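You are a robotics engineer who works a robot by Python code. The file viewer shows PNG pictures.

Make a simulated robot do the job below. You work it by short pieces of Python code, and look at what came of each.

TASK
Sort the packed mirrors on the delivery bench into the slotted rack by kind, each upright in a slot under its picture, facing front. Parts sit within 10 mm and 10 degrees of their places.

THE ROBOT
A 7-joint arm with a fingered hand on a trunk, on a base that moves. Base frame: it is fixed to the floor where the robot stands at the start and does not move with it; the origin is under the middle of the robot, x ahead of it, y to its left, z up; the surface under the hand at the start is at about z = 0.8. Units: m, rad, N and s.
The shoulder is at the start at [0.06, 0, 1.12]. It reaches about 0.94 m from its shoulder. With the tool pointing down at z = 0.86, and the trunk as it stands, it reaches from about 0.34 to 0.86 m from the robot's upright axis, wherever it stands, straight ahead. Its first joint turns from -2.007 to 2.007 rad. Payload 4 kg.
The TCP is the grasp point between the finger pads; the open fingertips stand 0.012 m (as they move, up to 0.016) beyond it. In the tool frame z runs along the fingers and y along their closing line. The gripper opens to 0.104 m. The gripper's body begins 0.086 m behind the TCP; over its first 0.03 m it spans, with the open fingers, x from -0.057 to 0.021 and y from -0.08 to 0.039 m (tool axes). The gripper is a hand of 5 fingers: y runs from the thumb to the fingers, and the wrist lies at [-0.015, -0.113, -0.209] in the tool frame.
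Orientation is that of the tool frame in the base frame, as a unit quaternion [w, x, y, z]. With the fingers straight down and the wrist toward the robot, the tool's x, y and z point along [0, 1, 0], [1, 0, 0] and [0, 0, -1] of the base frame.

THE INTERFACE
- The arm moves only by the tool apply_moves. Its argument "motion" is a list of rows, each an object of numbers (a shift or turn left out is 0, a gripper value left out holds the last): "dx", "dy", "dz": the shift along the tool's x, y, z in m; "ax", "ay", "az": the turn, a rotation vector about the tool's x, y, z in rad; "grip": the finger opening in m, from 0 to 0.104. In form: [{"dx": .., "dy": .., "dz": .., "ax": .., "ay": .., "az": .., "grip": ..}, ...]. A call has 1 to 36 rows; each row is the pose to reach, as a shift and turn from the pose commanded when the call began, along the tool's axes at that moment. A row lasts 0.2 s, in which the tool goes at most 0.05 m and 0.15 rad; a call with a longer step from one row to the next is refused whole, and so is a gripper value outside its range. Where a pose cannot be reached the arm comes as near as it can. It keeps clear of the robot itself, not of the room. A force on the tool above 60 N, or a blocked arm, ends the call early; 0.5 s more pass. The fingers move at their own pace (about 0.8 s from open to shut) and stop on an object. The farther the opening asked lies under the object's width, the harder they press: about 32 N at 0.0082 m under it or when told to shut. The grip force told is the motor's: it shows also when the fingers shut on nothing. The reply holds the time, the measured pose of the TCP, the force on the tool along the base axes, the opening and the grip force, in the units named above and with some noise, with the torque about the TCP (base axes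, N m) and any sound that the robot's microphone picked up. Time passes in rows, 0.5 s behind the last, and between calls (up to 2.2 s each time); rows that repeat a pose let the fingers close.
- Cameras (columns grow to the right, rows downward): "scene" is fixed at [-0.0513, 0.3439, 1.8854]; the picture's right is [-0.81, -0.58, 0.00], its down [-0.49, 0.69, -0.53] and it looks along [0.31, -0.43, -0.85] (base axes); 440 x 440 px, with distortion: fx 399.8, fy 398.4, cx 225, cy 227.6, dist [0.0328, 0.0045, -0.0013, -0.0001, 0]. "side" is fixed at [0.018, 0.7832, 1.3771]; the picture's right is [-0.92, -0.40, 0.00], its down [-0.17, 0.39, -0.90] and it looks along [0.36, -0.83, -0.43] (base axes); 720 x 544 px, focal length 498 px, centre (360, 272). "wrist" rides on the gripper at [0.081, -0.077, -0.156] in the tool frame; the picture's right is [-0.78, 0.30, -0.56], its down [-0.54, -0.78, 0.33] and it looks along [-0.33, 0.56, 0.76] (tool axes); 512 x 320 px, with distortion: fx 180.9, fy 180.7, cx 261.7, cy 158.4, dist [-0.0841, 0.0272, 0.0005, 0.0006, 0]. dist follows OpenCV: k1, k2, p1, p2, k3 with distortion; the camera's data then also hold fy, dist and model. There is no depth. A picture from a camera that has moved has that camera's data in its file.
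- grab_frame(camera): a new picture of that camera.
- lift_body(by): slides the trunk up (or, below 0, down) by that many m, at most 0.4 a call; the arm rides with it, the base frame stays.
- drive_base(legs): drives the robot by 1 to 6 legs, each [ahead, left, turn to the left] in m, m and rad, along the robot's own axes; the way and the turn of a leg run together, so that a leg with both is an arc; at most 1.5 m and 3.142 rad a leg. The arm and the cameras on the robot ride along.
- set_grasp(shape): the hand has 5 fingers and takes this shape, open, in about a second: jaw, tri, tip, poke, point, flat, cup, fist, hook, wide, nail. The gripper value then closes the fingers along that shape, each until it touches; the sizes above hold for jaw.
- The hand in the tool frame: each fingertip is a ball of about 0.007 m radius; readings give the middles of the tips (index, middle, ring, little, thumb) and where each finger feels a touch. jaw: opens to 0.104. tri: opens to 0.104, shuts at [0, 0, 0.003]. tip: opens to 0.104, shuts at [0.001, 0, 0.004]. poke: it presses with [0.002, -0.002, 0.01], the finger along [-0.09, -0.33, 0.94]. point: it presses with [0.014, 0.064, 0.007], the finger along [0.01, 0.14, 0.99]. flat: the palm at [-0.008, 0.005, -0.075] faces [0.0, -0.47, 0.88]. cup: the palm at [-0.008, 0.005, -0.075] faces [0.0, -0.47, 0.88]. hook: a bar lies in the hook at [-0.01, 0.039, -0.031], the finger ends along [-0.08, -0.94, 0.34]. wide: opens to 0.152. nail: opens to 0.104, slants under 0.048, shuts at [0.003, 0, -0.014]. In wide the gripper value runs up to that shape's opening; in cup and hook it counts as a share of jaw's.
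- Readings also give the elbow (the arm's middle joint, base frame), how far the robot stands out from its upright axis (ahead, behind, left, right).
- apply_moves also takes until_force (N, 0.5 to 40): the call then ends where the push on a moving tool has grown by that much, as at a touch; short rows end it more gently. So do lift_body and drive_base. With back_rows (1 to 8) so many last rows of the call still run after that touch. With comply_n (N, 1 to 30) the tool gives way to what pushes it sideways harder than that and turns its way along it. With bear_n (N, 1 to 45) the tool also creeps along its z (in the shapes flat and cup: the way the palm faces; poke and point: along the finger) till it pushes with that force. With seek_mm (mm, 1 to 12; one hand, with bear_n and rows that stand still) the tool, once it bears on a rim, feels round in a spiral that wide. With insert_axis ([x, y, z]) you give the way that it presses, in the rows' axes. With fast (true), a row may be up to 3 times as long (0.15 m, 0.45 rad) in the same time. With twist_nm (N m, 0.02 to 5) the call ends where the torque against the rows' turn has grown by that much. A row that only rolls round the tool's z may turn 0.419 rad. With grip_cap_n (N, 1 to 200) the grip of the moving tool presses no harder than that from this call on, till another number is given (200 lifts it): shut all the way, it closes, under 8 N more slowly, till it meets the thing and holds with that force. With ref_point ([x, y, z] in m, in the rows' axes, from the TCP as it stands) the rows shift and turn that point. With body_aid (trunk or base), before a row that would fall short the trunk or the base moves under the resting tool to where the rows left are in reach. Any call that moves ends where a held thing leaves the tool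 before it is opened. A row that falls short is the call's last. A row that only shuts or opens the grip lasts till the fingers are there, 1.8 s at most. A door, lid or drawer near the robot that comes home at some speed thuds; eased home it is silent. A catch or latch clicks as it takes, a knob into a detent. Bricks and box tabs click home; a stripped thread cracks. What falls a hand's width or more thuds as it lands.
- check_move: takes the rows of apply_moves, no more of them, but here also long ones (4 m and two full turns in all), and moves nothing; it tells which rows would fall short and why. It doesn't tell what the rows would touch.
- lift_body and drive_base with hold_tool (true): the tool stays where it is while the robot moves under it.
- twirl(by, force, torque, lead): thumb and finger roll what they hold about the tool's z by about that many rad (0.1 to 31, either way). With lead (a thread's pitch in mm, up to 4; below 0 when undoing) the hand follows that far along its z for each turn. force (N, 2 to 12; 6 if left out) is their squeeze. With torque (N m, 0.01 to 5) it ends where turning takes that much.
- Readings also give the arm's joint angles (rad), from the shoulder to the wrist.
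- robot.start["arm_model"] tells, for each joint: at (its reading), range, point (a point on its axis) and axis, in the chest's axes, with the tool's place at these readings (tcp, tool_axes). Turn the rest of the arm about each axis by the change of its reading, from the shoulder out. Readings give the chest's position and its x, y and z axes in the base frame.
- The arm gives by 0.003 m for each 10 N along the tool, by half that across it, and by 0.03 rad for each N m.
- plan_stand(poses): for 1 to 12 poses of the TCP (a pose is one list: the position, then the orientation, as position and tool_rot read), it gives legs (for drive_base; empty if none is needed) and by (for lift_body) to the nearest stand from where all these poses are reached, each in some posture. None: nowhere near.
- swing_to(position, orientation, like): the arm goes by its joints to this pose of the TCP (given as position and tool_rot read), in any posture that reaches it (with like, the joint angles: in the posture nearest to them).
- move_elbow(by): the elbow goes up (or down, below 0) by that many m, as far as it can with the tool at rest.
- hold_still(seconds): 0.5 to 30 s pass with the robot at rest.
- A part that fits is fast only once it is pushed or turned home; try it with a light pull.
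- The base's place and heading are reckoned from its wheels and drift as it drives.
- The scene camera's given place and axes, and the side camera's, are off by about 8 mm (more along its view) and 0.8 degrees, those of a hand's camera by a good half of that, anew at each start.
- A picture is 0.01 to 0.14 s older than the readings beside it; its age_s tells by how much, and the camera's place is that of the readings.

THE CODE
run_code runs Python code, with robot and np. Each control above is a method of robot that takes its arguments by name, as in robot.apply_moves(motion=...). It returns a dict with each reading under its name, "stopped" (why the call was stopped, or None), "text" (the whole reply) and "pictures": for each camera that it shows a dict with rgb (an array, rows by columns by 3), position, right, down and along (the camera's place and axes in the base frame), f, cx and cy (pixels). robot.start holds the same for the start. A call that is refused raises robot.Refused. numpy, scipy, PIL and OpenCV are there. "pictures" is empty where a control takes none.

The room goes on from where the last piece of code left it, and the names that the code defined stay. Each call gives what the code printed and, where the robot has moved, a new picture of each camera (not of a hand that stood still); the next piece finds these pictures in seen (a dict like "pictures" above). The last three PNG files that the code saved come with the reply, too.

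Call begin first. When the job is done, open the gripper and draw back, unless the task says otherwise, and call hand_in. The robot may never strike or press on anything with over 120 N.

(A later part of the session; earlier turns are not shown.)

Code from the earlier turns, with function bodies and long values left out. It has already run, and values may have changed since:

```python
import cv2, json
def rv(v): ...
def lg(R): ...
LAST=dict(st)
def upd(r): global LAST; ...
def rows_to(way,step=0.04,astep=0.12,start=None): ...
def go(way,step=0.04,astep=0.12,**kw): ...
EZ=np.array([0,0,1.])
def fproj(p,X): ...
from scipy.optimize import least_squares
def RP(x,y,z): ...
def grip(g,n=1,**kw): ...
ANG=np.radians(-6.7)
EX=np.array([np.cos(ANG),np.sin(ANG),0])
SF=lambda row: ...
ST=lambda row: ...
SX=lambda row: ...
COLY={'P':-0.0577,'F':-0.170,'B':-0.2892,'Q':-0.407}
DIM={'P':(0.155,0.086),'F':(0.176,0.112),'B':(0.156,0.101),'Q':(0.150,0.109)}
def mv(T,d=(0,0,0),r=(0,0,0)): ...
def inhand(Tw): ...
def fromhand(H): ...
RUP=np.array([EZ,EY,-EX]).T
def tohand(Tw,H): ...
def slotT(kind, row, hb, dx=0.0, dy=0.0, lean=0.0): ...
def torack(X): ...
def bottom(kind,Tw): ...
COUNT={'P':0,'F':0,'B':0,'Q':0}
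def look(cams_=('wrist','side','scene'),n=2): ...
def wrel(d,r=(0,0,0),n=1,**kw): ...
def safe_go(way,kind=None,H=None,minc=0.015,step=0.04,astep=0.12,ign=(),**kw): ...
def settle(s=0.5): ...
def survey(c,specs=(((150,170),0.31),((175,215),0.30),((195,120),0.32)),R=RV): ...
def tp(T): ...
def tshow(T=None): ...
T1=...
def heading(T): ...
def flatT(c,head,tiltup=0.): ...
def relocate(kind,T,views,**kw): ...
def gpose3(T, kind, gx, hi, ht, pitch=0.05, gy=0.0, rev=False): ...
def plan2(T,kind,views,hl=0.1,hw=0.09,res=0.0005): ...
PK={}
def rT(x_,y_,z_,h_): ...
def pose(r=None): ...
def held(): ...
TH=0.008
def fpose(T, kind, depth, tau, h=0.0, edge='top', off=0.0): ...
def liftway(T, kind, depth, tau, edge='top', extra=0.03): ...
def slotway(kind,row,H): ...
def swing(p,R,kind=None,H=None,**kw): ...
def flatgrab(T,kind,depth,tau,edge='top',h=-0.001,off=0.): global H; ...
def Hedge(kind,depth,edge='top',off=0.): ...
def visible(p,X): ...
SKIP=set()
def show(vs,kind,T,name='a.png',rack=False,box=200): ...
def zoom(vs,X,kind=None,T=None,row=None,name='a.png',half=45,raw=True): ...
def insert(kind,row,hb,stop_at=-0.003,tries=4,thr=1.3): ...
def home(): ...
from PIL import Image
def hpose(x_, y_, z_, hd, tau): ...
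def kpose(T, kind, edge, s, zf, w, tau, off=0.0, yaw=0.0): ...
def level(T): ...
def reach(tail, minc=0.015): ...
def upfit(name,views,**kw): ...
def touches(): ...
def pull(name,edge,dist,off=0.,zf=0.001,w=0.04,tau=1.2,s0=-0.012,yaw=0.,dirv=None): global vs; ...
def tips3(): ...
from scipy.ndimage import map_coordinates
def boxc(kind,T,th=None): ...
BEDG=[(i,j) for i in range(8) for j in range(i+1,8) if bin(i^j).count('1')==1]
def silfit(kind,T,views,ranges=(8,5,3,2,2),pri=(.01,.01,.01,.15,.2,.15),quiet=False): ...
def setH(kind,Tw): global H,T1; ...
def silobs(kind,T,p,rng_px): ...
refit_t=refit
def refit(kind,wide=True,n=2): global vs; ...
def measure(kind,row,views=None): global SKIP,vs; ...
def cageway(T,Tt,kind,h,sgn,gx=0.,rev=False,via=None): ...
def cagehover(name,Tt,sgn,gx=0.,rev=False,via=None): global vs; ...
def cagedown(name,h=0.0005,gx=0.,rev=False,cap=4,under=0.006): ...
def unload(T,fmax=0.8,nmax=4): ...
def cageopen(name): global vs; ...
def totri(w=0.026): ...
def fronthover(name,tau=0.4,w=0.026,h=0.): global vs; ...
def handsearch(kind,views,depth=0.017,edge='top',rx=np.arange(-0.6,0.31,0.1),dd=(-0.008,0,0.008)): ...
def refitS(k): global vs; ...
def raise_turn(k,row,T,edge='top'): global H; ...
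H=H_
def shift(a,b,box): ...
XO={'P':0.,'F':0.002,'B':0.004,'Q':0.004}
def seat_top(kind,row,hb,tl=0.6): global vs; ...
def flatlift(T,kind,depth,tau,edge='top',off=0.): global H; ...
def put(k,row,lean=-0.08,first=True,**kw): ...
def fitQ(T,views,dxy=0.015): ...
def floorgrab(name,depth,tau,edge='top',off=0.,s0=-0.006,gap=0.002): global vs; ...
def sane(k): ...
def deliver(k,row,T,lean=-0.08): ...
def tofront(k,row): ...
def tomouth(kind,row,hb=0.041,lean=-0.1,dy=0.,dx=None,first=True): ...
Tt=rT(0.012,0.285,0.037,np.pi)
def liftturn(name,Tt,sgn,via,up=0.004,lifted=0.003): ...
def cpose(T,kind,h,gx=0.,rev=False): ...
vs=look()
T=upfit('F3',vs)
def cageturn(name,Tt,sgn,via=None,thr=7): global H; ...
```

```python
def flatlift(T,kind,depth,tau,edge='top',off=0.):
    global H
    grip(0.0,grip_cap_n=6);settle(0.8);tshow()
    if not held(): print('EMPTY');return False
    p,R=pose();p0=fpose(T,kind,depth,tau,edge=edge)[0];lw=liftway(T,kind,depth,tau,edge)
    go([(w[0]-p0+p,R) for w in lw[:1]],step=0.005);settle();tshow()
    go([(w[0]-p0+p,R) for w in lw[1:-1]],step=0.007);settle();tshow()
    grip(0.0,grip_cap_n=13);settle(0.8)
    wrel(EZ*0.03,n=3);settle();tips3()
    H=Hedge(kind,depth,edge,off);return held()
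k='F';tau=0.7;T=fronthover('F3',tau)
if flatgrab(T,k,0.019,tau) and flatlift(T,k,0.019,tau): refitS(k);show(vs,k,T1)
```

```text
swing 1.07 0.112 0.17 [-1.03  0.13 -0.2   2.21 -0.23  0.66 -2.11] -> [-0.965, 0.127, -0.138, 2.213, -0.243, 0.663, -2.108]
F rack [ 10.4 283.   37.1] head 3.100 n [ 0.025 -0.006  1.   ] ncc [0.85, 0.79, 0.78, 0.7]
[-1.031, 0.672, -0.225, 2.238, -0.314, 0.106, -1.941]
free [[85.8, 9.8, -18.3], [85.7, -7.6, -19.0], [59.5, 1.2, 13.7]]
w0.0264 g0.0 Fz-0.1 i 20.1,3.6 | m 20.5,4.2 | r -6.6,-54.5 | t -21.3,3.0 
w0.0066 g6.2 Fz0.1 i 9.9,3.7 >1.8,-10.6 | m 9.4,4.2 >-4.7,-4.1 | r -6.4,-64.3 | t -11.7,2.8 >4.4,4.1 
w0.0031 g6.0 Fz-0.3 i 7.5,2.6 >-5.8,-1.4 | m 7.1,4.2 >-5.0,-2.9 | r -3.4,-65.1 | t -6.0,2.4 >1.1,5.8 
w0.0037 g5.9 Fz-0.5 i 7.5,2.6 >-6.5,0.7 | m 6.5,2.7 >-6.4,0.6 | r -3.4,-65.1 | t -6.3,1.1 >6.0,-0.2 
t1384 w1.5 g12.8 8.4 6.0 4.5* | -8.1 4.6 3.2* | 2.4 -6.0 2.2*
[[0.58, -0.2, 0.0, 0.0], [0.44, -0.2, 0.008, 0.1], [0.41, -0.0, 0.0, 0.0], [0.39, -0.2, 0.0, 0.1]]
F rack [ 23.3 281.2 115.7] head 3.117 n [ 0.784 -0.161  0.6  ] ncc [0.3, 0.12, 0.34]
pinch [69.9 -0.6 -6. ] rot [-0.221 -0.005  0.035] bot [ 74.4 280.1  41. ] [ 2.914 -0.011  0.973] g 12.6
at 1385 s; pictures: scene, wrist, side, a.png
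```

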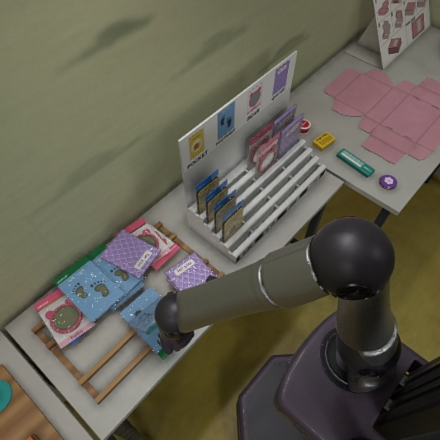

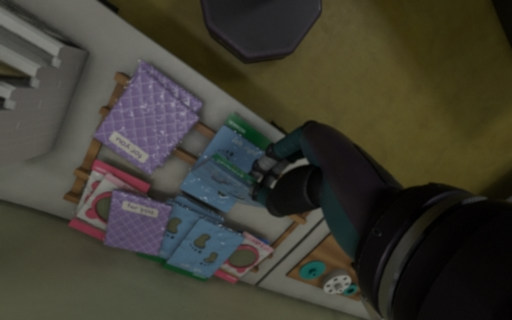

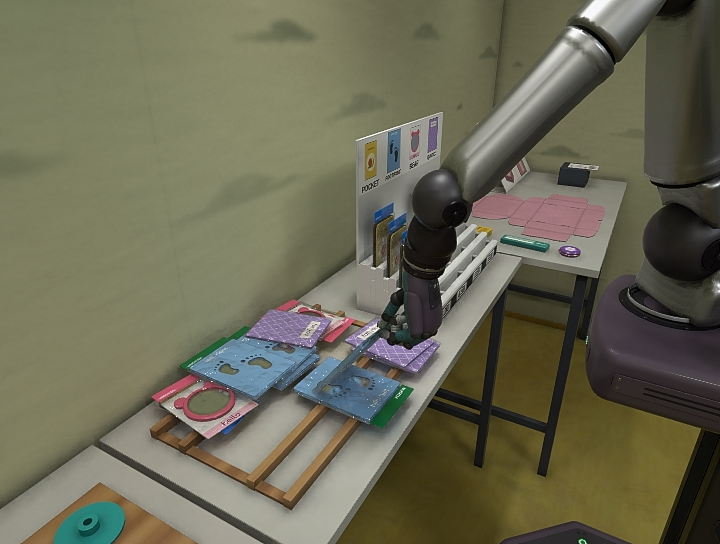

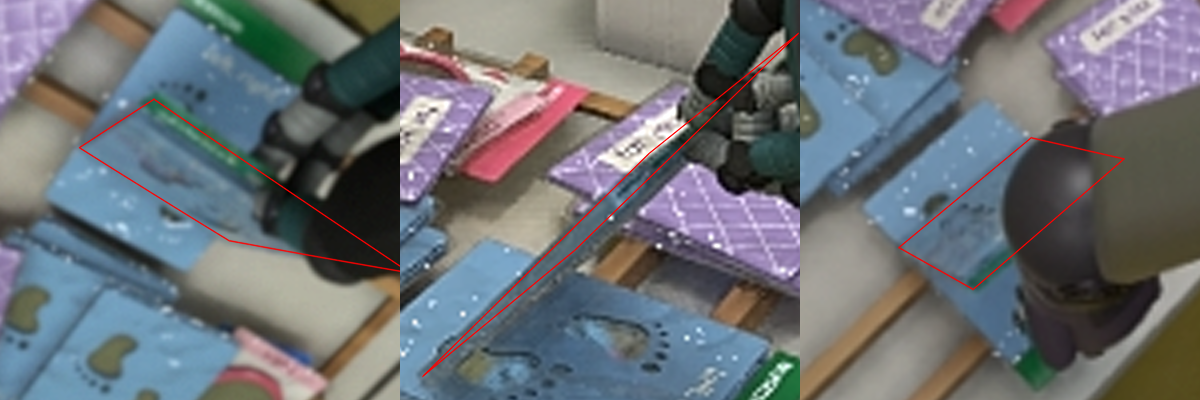

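```python
raise_turn(k,5,T);show(vs,k,T1,'b.png')
safe_go(slotway(k,5,H)[:2],k,H,minc=0.010,step=0.03);refit(k);tips3();zoom(vs,T1[0],k,T1,None,half=73)
```

```text
t1388 w1.4 g12.8 8.4 6.0 4.5* | -9.4 5.0 3.0* | 1.0 -5.0 2.5*
swing 0.45 0.041 0.04 [ 0.56 -0.01  0.69  1.95 -0.12  0.56  0.21] -> [0.284, -0.012, 0.412, 1.948, -0.127, 0.567, 0.204]
[[1.59, 0.1, 0.0, 0.0], [1.54, 0.05, -0.008, 0.1], [1.46, 0.1, 0.0, 0.1], [1.42, 0.05, 0.0, 0.0]]
F rack [ 23.  142.4 254.1] head -0.050 n [-0.978  0.199  0.071] ncc [0.63, 0.64, 0.74]
pinch [75.4 -1.9 -6.2] rot [0.069 0.002 0.082] bot [ 20.6 142.4 163.5] [-0.084  0.071 -0.001] g 13.1
t1392 w3.0 g13.1 8.2 6.6 3.3* | -9.4 5.0 3.0* | 0.0 -4.2 0.5*
ncc [0.67, 0.27, 0.44] pinch [76. -0. -7.] rot [0.105 0.027 0.075] bot [ -27.3 -167.2  147.7] [ 0.009 -0.011 -0.025] g 13.1
t1397 w2.3 g13.1 8.2 6.6 3.3* | -9.4 5.0 3.0* | -0.1 -4.9 0.8*
at 1397 s; pictures: scene, wrist, side, b.png, a.png
```

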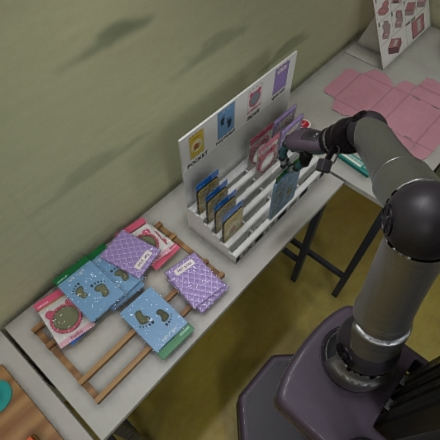

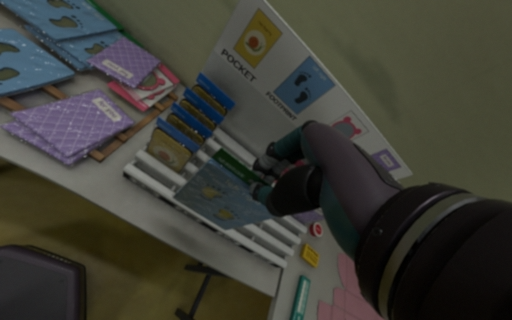

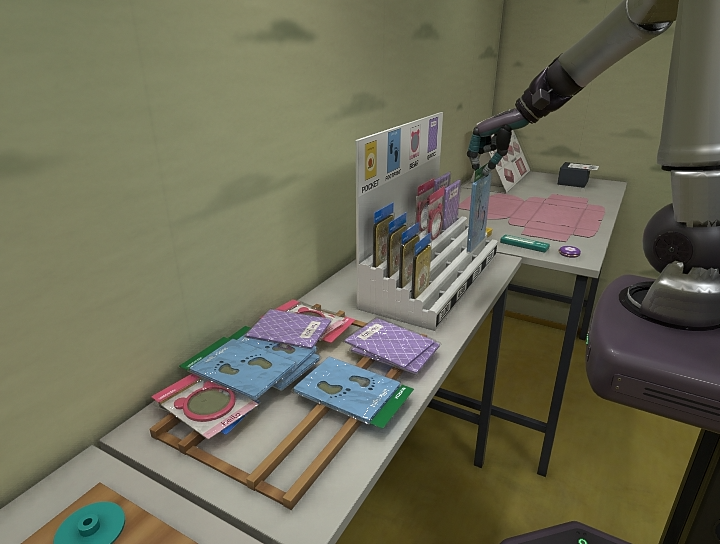

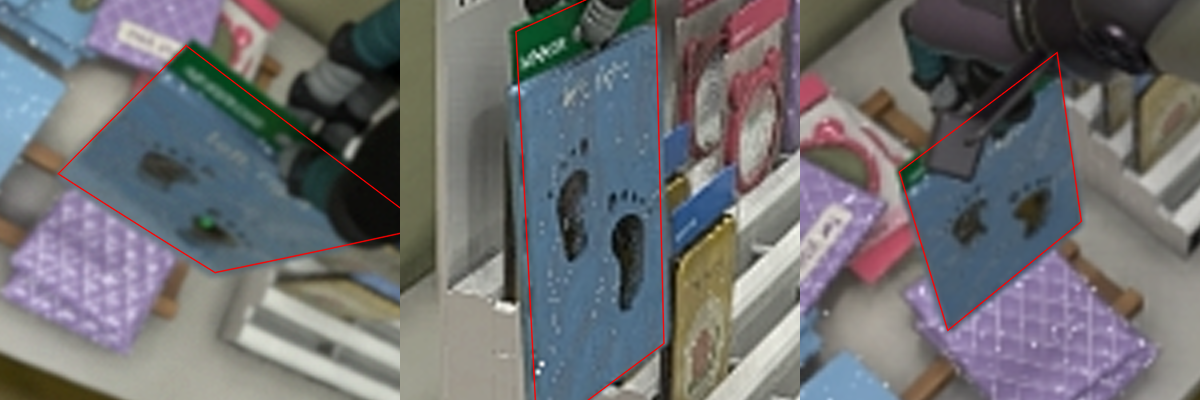

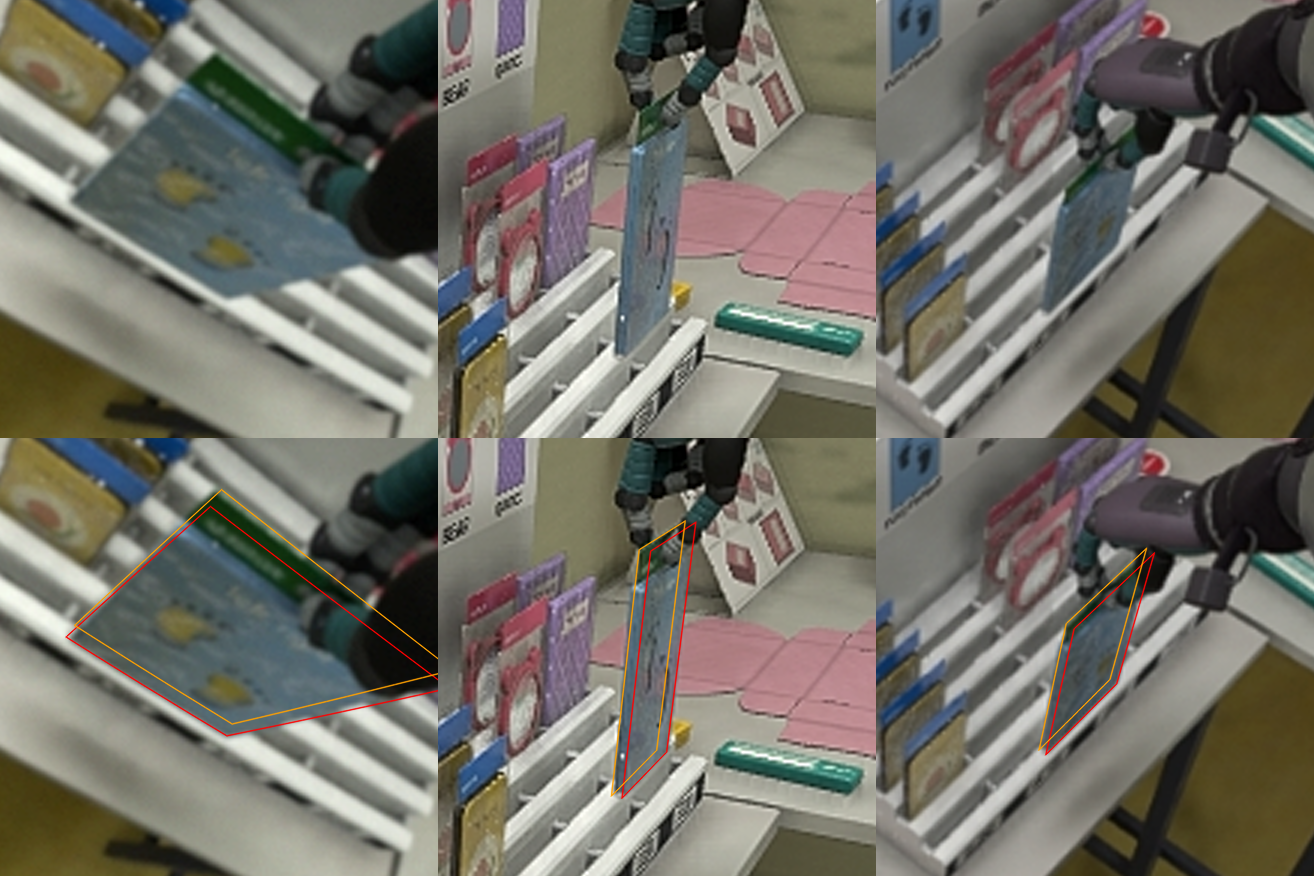

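```python
safe_go(slotway(k,5,H)[2:],k,H,minc=0.005,step=0.02);refit(k);tips3()
if sane(k): put(k,5,lean=-0.09)
```

```text
ncc [0.38, 0.4, 0.25] pinch [76.9  1.2 -5.5] rot [0.168 0.033 0.072] bot [ 130.9 -169.1  144.9] [ 0.006 -0.038 -0.005] g 12.9
t1400 w2.3 g12.9 8.2 6.6 3.3* | -9.6 6.0 2.8* | -0.1 -4.9 0.8*
ncc [0.38, 0.41, 0.25] pinch [77.6  0.6 -3.7] rot [0.2   0.032 0.066] bot [ 143.8 -169.1  128. ] [ 0.006 -0.062 -0.001] g 13.4
[] end, dx,dy 0 0
True
floor at hb -4.0 [-0.  -0.9  3. ]
None [-0.3  0.3  0.2] [[163.2, -161.8, 258.8], [163.7, -178.8, 258.8], [141.2, -171.1, 244.2]]
PLACED F 5 err mm [ 1.5  2.2 -3.9] deg [ 0.4 -0.1 -0.4] [(0.65, 0.8), (0.55, 0.41), (0.33, 0.67)]
at 1445 s; pictures: scene, wrist, side, a.png
```

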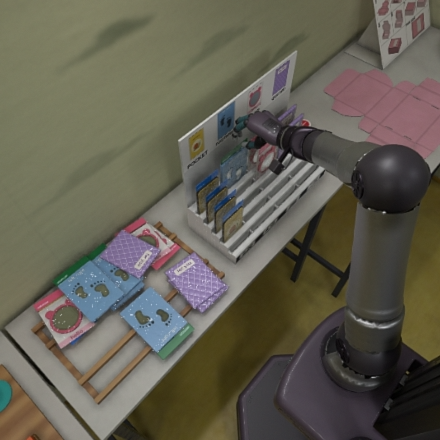

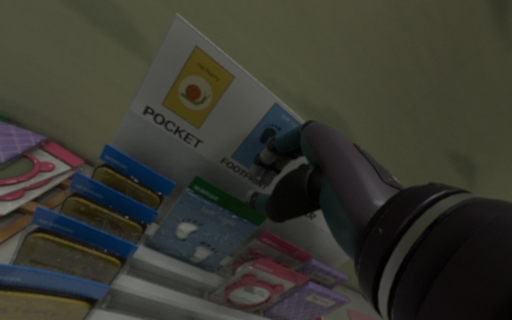

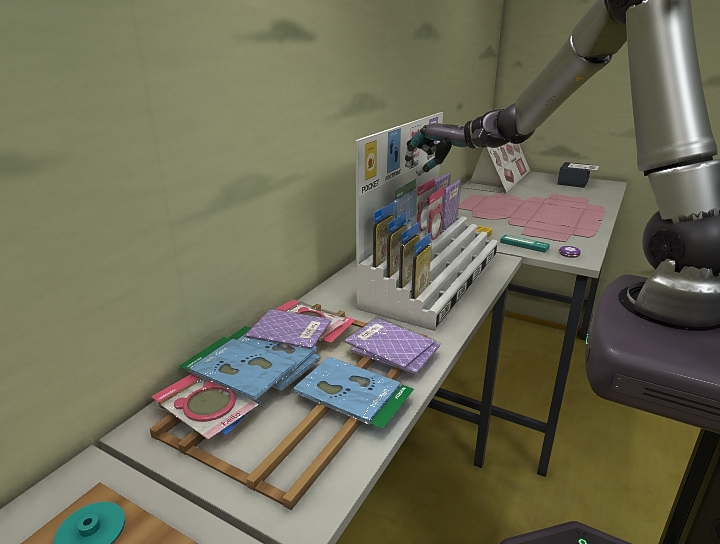

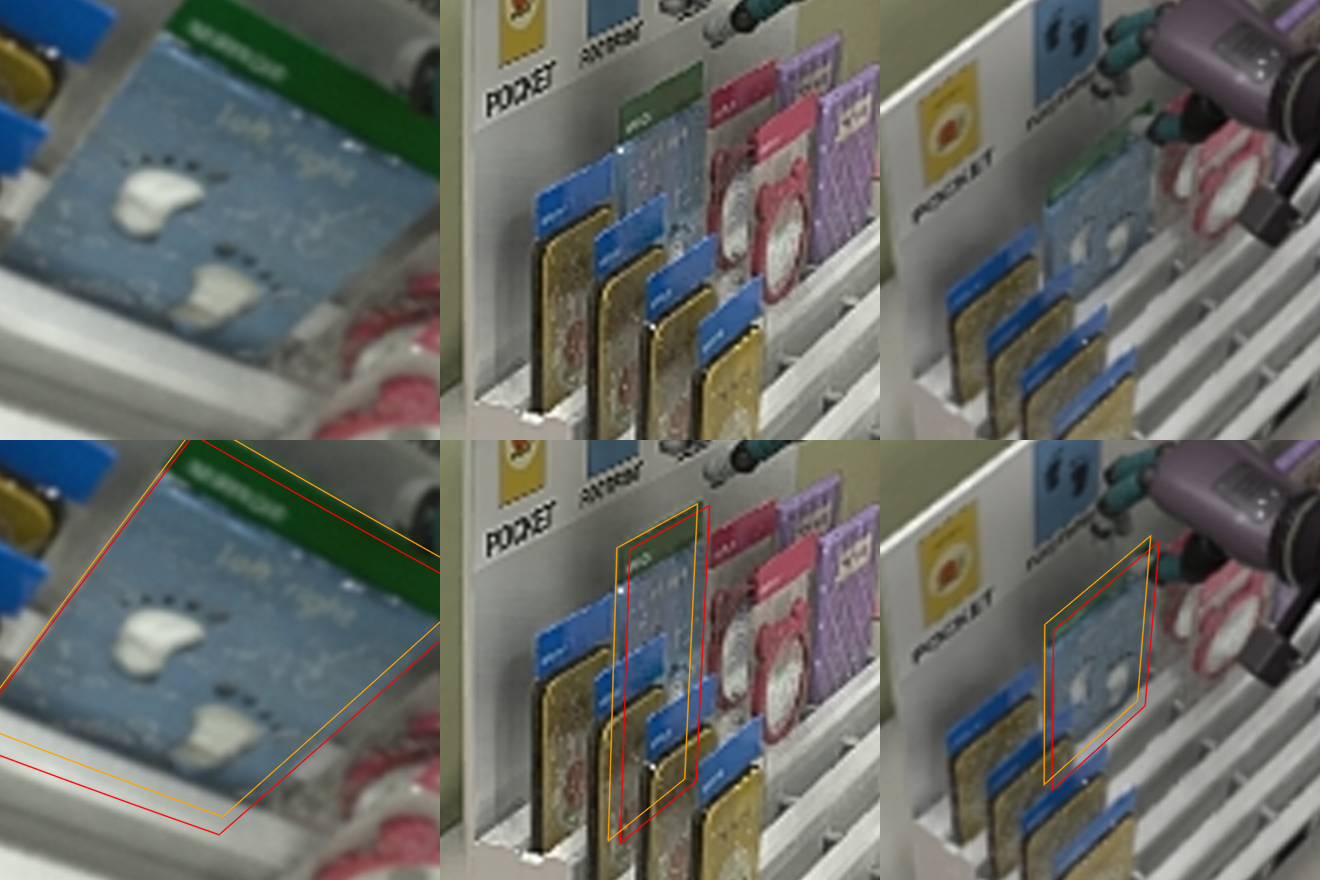

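```python
del PK['F3']
home();v0=survey(RP(0.04,0.28,0.03),specs=(((175,160),0.30),))+look(['side','scene'])
PK['F4']=('F',relocate('F',rT(0.035,0.278,0.028,np.pi),v0,dxy=0.018,dh=0.15))
k='F';T=fronthover('F4',0.85,w=0.026,h=0.006);show(v0+vs,k,T,box=220)
if floorgrab('F4',0.022,0.85) and flatlift(T,k,0.022,0.85): print('lifted')
```

```text
swing 0.86 0.076 0.15 [-0.37  0.39 -0.19  1.69 -0.07  0.7   0.89] -> [-0.393, 0.386, -0.216, 1.688, -0.061, 0.705, 0.883]
F rack [ 37.4 280.9  28.2] head 3.108 n [ 0.02 -0.01  1.  ] ncc [0.77, 0.8, 0.79]
swing 1.26 0.106 0.04 [-0.45  0.22  0.28  2.07 -0.15  0.81 -2.29] -> [-0.431, 0.22, 0.293, 2.065, -0.159, 0.817, -2.29]
F rack [ 38.  280.   27.6] head 3.111 n [ 0.021 -0.002  1.   ] ncc [0.85, 0.8, 0.79, 0.83]
[-0.562, 0.672, 0.143, 2.105, -0.41, 0.339, -2.061]
floor True [1, 1, 0, 0, 0] tips z [ 7.5  7.5 34.8] Fz 1.99
[0, 0, 0, 0, 0] [10.2  9.9 37.7]
in True [0, 1, 0, 0, 0] [[95.8, 9.4, -18.6], [96.5, -9.0, -18.9], [66.5, 0.3, 8.9]]
F rack [ 37.  280.3  27.9] head 3.110 n [0.01  0.001 1.   ] ncc [0.78, 0.77, 0.85]
moved 1.1
at 1473 s; pictures: scene, wrist, side
```

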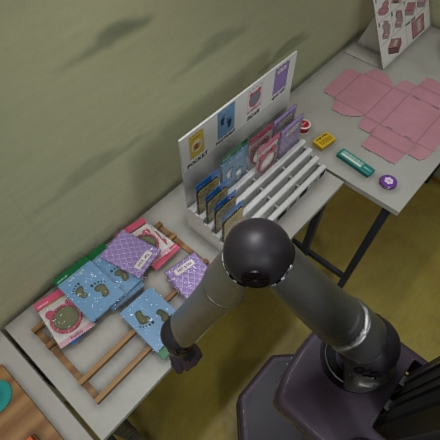

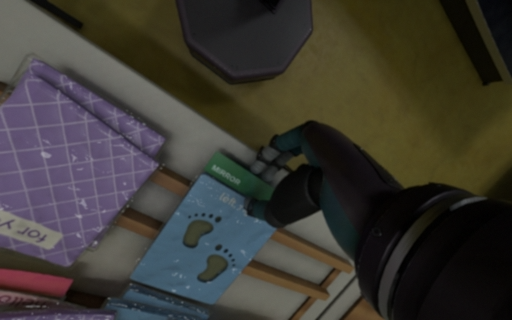

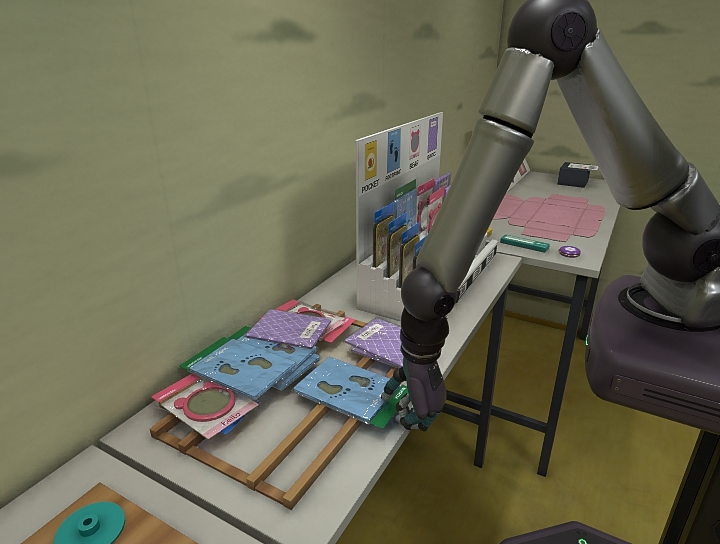

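```python
print(LAST['touch'])
def advance(name,depth,tau,edge='top',off=0.,up=0.0015,tries=2):
    k,T=PK[name];T=level(T)
    for i in range(tries):
        wrel(EZ*up);settle()
        d=fpose(T,k,depth,tau,0,edge,off)[0]-pose()[0];d[2]=0
        r=wrel(d,n=max(1,int(np.linalg.norm(d)/0.002)),until_force=2.0);settle();print('in',bool(r['stopped']),touches(),(tp(T)[[0,1,4]]*1000).round(1).tolist())
        if not r['stopped']: return True
    return False
if advance('F4',0.022,0.85,up=0.002,tries=1) and flatlift(T,k,0.022,0.85): print('lifted')
```

```text
[None, [-0.0083, 0.0357, 0.0024], None, None, None]
in False [0, 0, 0, 0, 0] [[80.4, 9.6, -16.6], [81.1, -8.8, -16.9], [51.1, 0.5, 10.9]]
w0.0092 g5.8 Fz0.7 i 11.5,3.7 >3.6,-13.5 | m 7.9,3.6 >-3.4,-3.4 | r -5.7,-62.6 | t -14.9,2.6 >3.9,4.0 
w0.0054 g5.7 Fz0.0 i 6.7,3.1 >-5.3,-1.8 | m 5.7,4.1 >-5.0,-2.6 | r -5.1,-65.5 | t -8.5,1.3 >0.9,8.1 
w0.0011 g5.9 Fz-1.0 i 4.9,2.7 >-2.9,5.1 | m 4.5,4.1 >-5.7,3.4 | r -5.1,-65.5 | t -8.4,2.6 >4.6,-1.4 
t1488 w0.1 g13.0 7.6 4.9 2.9* | -8.3 3.9 3.9* | 0.1 -6.6 1.6*
lifted
at 1488 s; pictures: scene, wrist, side
```

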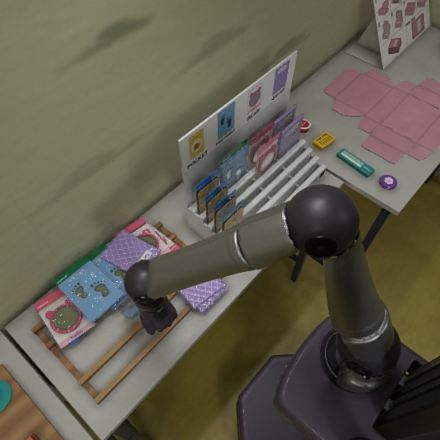

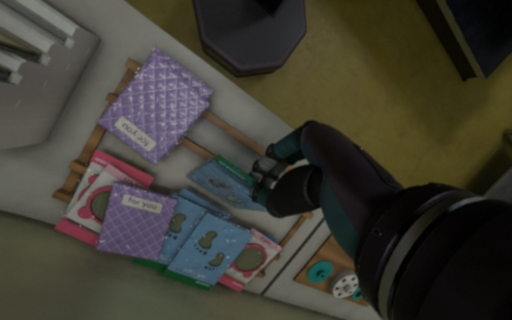

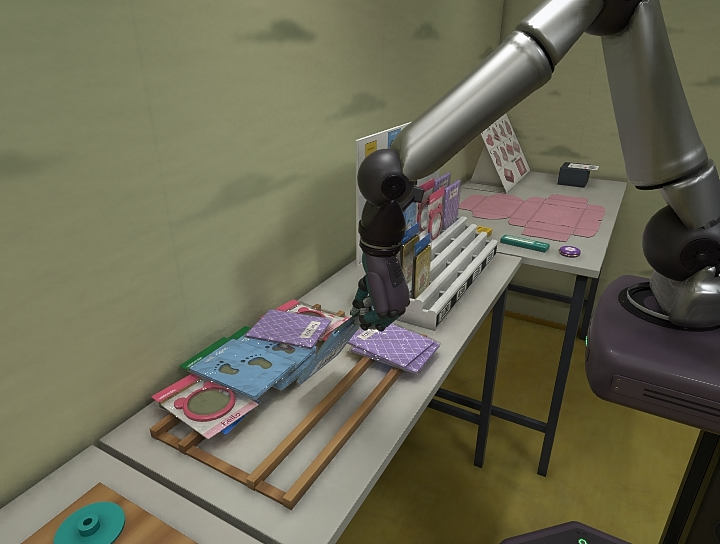

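```python
def sane(k):
    pin=H[1].T@(np.array([0,0,0.003])-H[0]);r=lg(H[1]@Hedge(k,0)[1].T)
    ok=held() and 0.005<DIM[k][0]/2-pin[0]<0.032 and abs(pin[1])<0.008 and -0.012<pin[2]<0 and np.abs(r).max()<0.26
    if not ok: print('NOT SANE')
    return ok
deliver('F',4,T)
```

```text
t1491 w0.2 g12.6 7.6 4.9 2.9* | -8.3 3.9 3.9* | 0.1 -6.6 1.6*
Traceback (most recent call last):
  File "code146", line 6, in <module>
    deliver('F',4,T)
    ~~~~~~~^^^^^^^^^
  File "code135", line 7, in deliver
    raise_turn(k,row,T);show(vs,k,T1,'b.png')
    ~~~~~~~~~~^^^^^^^^^
  File "code123", line 11, in raise_turn
    swing(*tohand((RP(0.03,0.14,0.255),RUP),H),k,H,after=slotway(k,row,H));refitS(k);tips3();assert held()
    ~~~~~^^^^^^^^^^^^^^^^^^^^^^^^^^^^^^^^^^^^^^^^^^^^^^^^^^^^^^^^^^^^^^^^^
  File "code86", line 21, in swing
    raise RuntimeError('no swing')
RuntimeError: no swing
at 1491 s; pictures: scene, wrist, side
```

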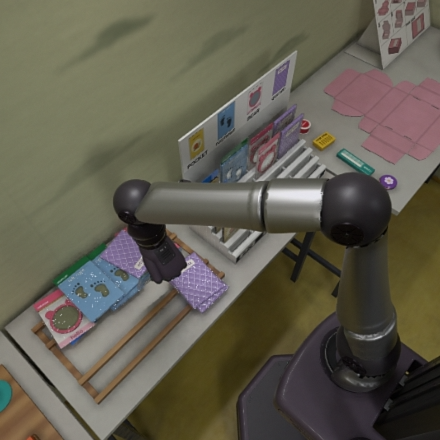

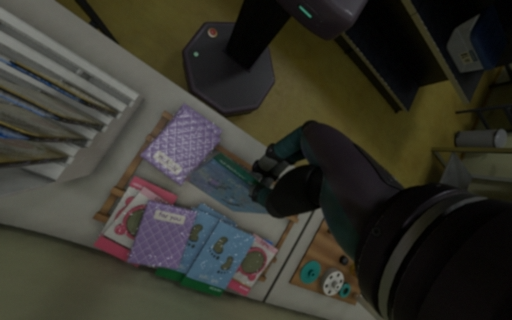

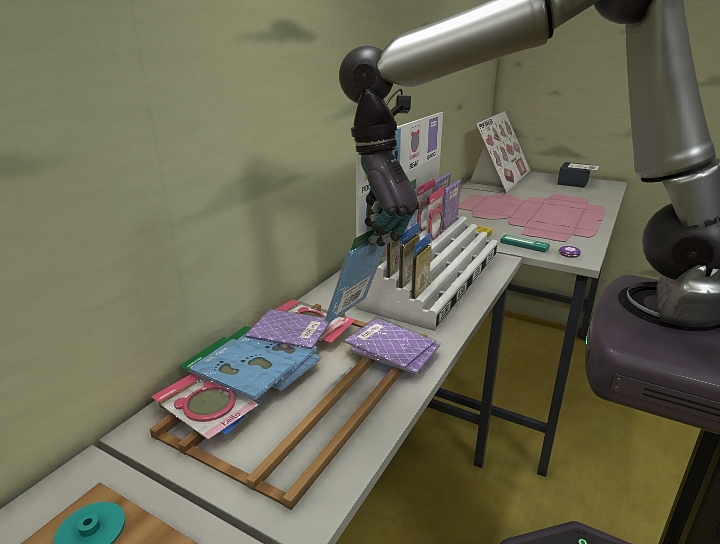

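```python
def turnup(k,row):
    global H
    H=Hedge(k,0.017)
    for c in((0.03,0.16,0.26),(0.03,0.20,0.265),(0.04,0.24,0.27)):
        try: swing(*tohand((RP(*c),RUP),H),k,H,after=slotway(k,row,H));break
        except RuntimeError as e:
            if str(e)!='no swing': raise
    else: raise RuntimeError('no swing at all')
    refitS(k);tips3();assert held()
def raise_turn(k,row,T,edge='top'):
    p,R=pose();Rt=fpose(flatT(T[0],ANG+np.pi),k,0.017,1.1)[1];b=torack(p)
    safe_go([(p+EZ*max(0,0.2-b[2])-EX*max(0,min(0.04,b[0]-0.1)),R@rv(0.4*lg(R.T@Rt))),(RP(0.03,0.24,0.29),Rt)],k,H,ign=('heap',),step=0.02,astep=0.06);settle();tips3();assert held()
    turnup(k,row)
turnup(k,4);show(vs,k,T1,'b.png')
if sane(k):
    tofront(k,4);tips3()
    if sane(k): put(k,4,lean=-0.08)
```

```text
swing 0.77 0.045 0.03 [-0.18 -0.01  0.02  1.93 -0.2   0.59  0.32] -> [-0.054, -0.009, 0.138, 1.929, -0.202, 0.593, 0.321]
[[1.49, 0.1, 0.0, 0.0], [1.46, 0.05, -0.008, 0.1], [1.44, 0.05, 0.0, 0.0], [1.34, 0.05, -0.008, 0.0]]
F rack [ 22.2 162.9 260.2] head -0.446 n [-0.981  0.184  0.063] ncc [0.62, 0.62, 0.68]
pinch [75.7  0.2 -6.5] rot [0.06  0.03  0.065] bot [ 20.7 165.3 169.7] [-0.069  0.062 -0.027] g 13.1
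t1496 w0.1 g13.1 7.6 4.9 2.9* | -8.3 3.9 3.9* | 0.0 -6.2 0.9*
ncc [0.3, 0.08, 0.1] pinch [80.2 13.9 -5.5] rot [0.074 0.118 0.022] bot [ -19.7 -167.5  121.9] [ 0.046 -0.034 -0.085] g 13.0
ncc [0.31, 0.22, 0.26] pinch [78.  10.4 -6.8] rot [0.116 0.127 0.006] bot [  96.4 -167.   130.5] [ 0.024 -0.053 -0.01 ] g 13.3
t1502 w0.0 g13.3 7.9 5.3 3.8* | -9.4 3.8 3.5* | 0.5 -5.9 1.7*
NOT SANE
at 1502 s; pictures: scene, wrist, side, b.png
```

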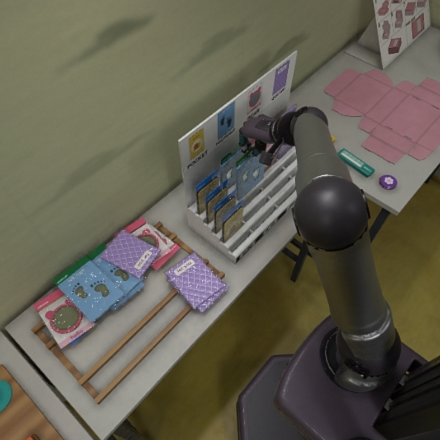

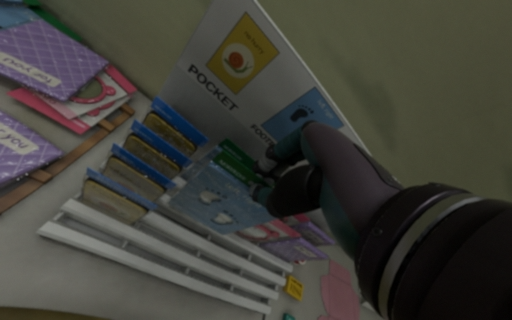

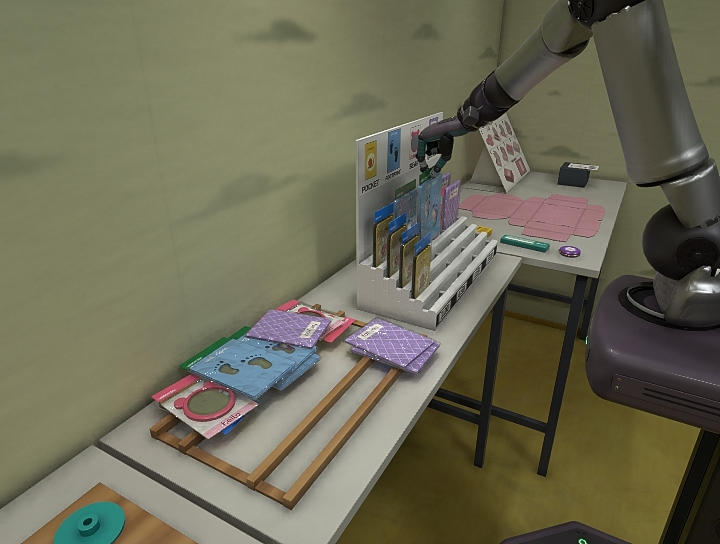

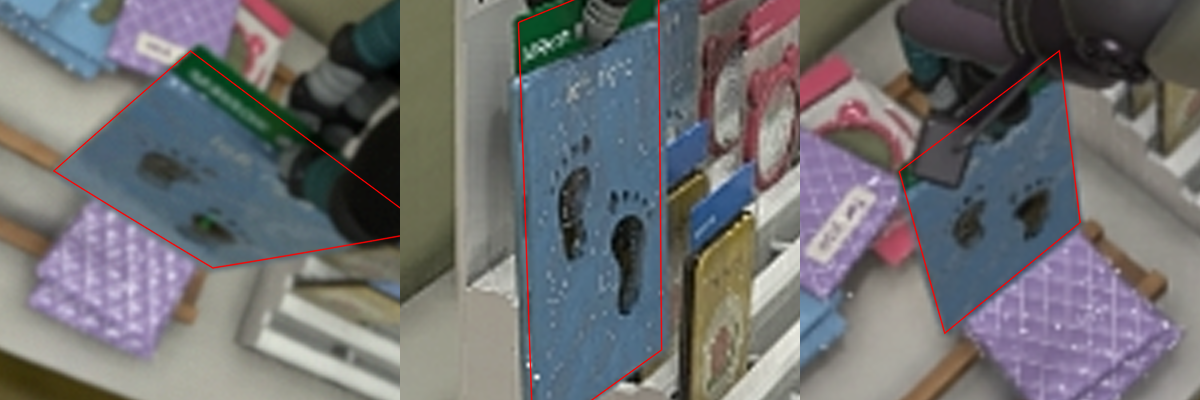

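```python
def boxc(kind,T,th=None):
    L,Wd=DIM[kind];top=L/2-(0.024 if kind=='F' else 0);th=th or (0.009 if kind=='F' else TH)
    return T[0]+np.array([[a,b*Wd/2,z] for a in(top,-L/2) for b in(1,-1) for z in(0,-th)])@T[1].T
def silfeat(kind,T,p):
    key='sf'+kind
    if key not in p:
        c=p['rgb'].astype(np.float32)
        if kind=='Q': l=np.log(c+10);f=l[...,2]-0.7*l[...,1]-0.3*l[...,0]
        else:
            f=c[...,2]-c[...,0]+0.02*c[...,1];uv=fproj(p,T[0]+np.array([[a,b,0] for a in np.linspace(-.08,.05,8) for b in np.linspace(-.045,.045,6)])@T[1].T)[0]
            f=f/max(8,np.percentile(map_coordinates(f,uv.T[::-1],order=1),65))*0.10
        p[key]=cv2.GaussianBlur(f,(0,0),0.5)
    return p[key]
def silobs(kind,T,p,rng_px):
    f=silfeat(kind,T,p);C=boxc(kind,T);uv=fproj(p,C)[0];hull=cv2.convexHull(uv.astype(np.float32),returnPoints=False)[:,0];cen=uv.mean(0);out=[]
    Cl=(C-T[0])@T[1]
    for i,j in zip(hull,np.roll(hull,-1)):
        ln=np.linalg.norm(uv[i]-uv[j])
        if ln<8 or (min(i,j),max(i,j)) not in BEDG: continue
        if i<4 and j<4 and (kind=='F' or NOTOP): continue
        for s in np.linspace(0.08,0.92,int(min(14,ln/3))):
            Xl=Cl[i]+(Cl[j]-Cl[i])*s;X=T[0]+T[1]@Xl;u2=fproj(p,np.array([X,X+(C[j]-C[i])*0.01]))[0];u=u2[0];t=u2[1]-u;t/=np.linalg.norm(t);n=np.array([t[1],-t[0]])
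            if n@(u-cen)<0: n=-n
            if not(3<u[0]<f.shape[1]-4 and 3<u[1]<f.shape[0]-4) or p['mask'][int(u[1]),int(u[0])]==0: continue
            if torack(X)[1]<0.05 and not visible(p,X[None])[0]: continue
            if torack(X)[1]<0.05 and hitsown(kind,p,X): continue
            d=np.arange(-rng_px-2.5,rng_px+2.6,0.25);pr=np.mean([map_coordinates(f,((u+t*o)[:,None]+n[:,None]*d)[::-1],order=1) for o in(-1,0,1)],0)
            pc=np.clip(pr,-0.04 if kind=='Q' else -0.01,0.09);g=pc[:-10]-pc[10:];dm=d[5:-5];ok=(pr[:-10]>0.04)&(pr[10:]<0.03)&(np.abs(dm)<=rng_px)
            if not ok.any(): continue
            a=np.argmax(np.where(ok,g,-9))
            if g[a]<0.05: continue
            lo,hi=max(a-4,0),min(a+13,len(pr));seg=pr[lo:hi];mid=(seg[:5].max()+max(seg[-3:].mean(),-0.12))/2;c=np.nonzero((seg[:-1]>=mid)&(seg[1:]<mid))[0]
            if not len(c): continue
            c=c[-1];e=d[lo+c]+0.25*(seg[c]-mid)/(seg[c]-seg[c+1]);out.append((Xl,u+n*e,n))
    return out
NOTOP=False
def hitsown(kind,p,X):
    # does the sight line go on to a racked pack of the same colour?
    o=torack(np.array(p['position']));B=torack(X);d=B-o
    for row in range(6-COUNT[kind],6):
        if '%s%d'%(kind,row) in SKIP: continue
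        t=(SX(row)+XO[kind]-B[0])/d[0]
        if t<0: continue
        q=B+d*t
        if abs(q[1]-COLY[kind])<DIM[kind][1]/2+0.014 and ST(row)-0.005<q[2]<SF(row)+DIM[kind][0]+0.012: return True
    return False
def Hguess(k,depth=0.015,rx=0.1,ry=0.02,rz=0.06,dy=-0.002):
    Hh=Hedge(k,depth);o=np.array([0,0,0.004]);M=rv([rx,ry,rz]);return o+M@(Hh[0]-o)+[0,dy,0],M@Hh[1]
def silH(kind,Hp,views,ranges=(7,5,3,2,2),pri=(.003,.002,.003,.08,.06,.08)):
    # outline fit with the prior put on the pinch point and the turn in the hand
    T=fromhand(Hp);pp,R=pose();o=np.array([0,0,0.003]);pin0=Hp[1].T@(o-Hp[0])
    for rg in ranges:
        ob=[(p,silobs(kind,T,p,rg*(1.3 if p['cam']=='wrist' else 1))) for p in views];ob=[(p,[np.array(a) for a in zip(*o_)]) for p,o_ in ob if len(o_)>2]
        def res(x):
            T_=mv(T,x[:3]*1e-3,x[3:]*1e-2);e=[((fproj(p,T_[0]+o_[0]@T_[1].T)[0]-o_[1])*o_[2]).sum(1)/(0.8 if p['cam']=='wrist' else 0.5) for p,o_ in ob]
            return np.concatenate(e+[np.r_[T_[1].T@(pp+R@o-T_[0])-pin0,lg(R.T@T_[1]@Hp[1].T)]/np.array(pri)*2])
        s=least_squares(res,np.zeros(6),loss='soft_l1',f_scale=max(1.5,rg/2));T=mv(T,s.x[:3]*1e-3,s.x[3:]*1e-2)
    print('sil',[(p['cam'][:2],len(o_[0]),round(float(np.median(np.abs(((fproj(p,T[0]+o_[0]@T[1].T)[0]-o_[1])*o_[2]).sum(1)))),2)) for p,o_ in ob],end=' ')
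    return T
setH('F',silH('F',Hguess('F'),vs));zoom(vs,T1[0],k,T1,4,half=73)
```

```text
sil [('wr', 23, 0.21), ('si', 21, 0.16), ('sc', 11, 0.18)] pinch [75.5  0.3 -6.7] rot [0.171 0.029 0.021] bot [  87.5 -173.   133.6] [-0.002 -0.001  0.087] g 13.3
at 1502 s; pictures: a.png
```

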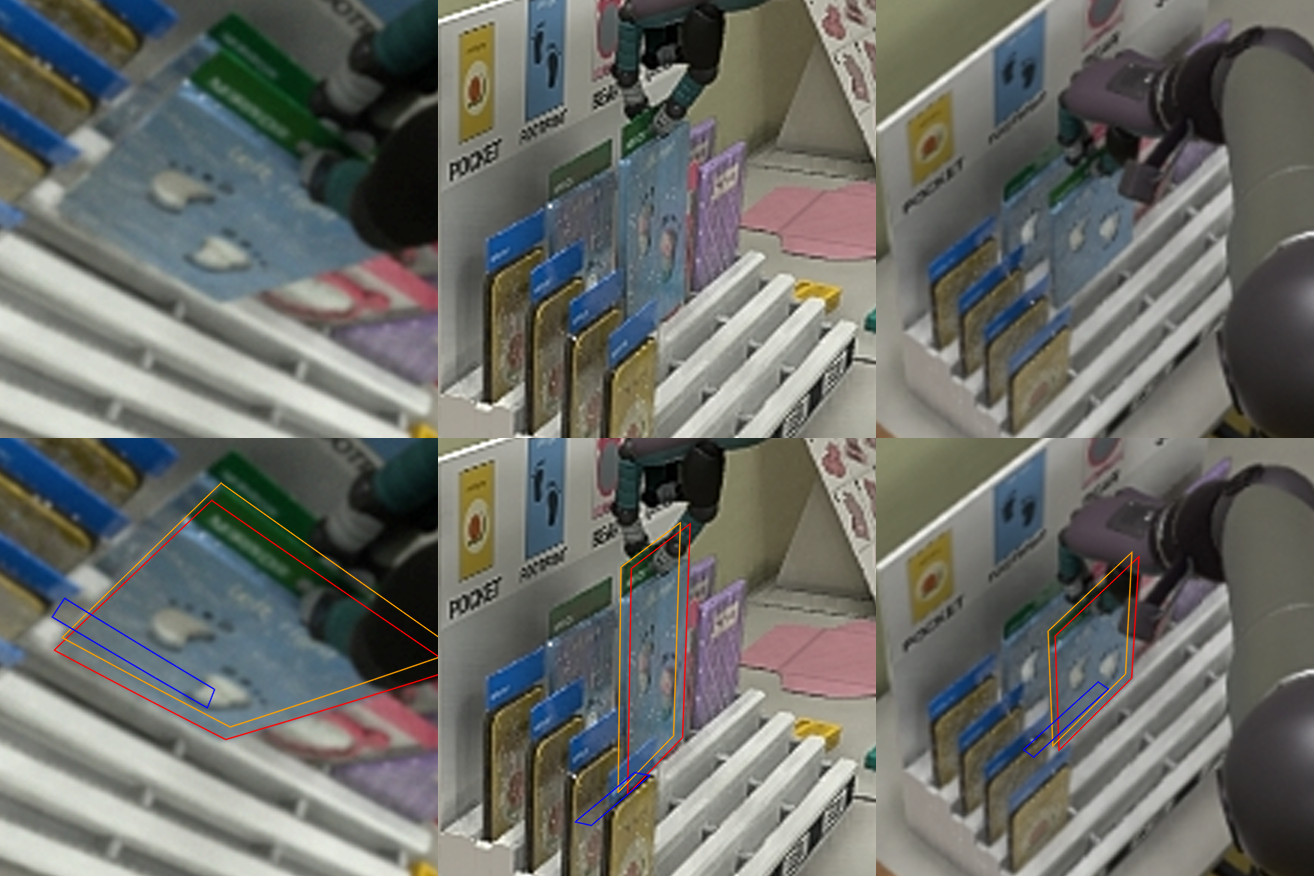

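```python
def refit(kind,wide=True,n=2):
    global vs
    if kind not in 'QF': return refit_t(kind,wide,n)
    settle();vs=look(n=n);Ho=H
    setH(kind,silH(kind,H,vs,ranges=(7,5,3,2,2) if wide else (4,3,2,2),pri=(.002,.0015,.002,.08,.03,.06)));return np.linalg.norm(lg(Ho[1].T@H[1]))
def tomouth(kind,row,hb=0.041,lean=-0.1,dy=0.,dx=None,first=True):
    if dx is None: dx=XO[kind]+(0.000 if row==5 else 0.0015)
    if first:
        go([tohand(slotT(kind,row,max(hb,0.054),dx=dx-0.005,lean=lean,dy=dy),H)],step=0.012,astep=0.04);refit(kind,False)
        go([tohand(slotT(kind,row,hb,dx=dx-0.002,lean=lean,dy=dy),H)],step=0.006,astep=0.04)
    refit(kind,False);ln=np.clip(bottom(kind,T1)[1][1],-0.12,-0.04)
    go([tohand(slotT(kind,row,hb,dx=dx,lean=ln,dy=dy),H)],step=0.003,astep=0.03);return hb
put('F',4,lean=-0.07)
```

```text
sil [('wr', 23, 0.41), ('si', 11, 0.3), ('sc', 11, 0.21)] pinch [75.8  0.6 -6.4] rot [0.195 0.028 0.028] bot [ 113.8 -171.5  121.5] [-0.013 -0.051  0.002] g 12.6
sil [('wr', 26, 0.2), ('si', 11, 0.2), ('sc', 12, 0.11)] pinch [75.6  0.5 -5.4] rot [0.203 0.021 0.03 ] bot [ 116.9 -170.1  110. ] [-0.006 -0.056  0.008] g 12.8
[] end, dx,dy 0 0
True
floor at hb -5.5 [0.3 1.3 3.9]
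None [-0.1 -0.1  0. ] [[131.0, -160.4, 237.1], [130.8, -177.4, 236.8], [108.5, -169.1, 223.0]]
PLACED F 4 err mm [-0.3  2.6 -3.8] deg [ 0.1  0.5 -0.5] [(0.61, 0.8), (0.45, 0.42), (0.28, 0.66)]
at 1550 s; pictures: scene, wrist, side, a.png
```

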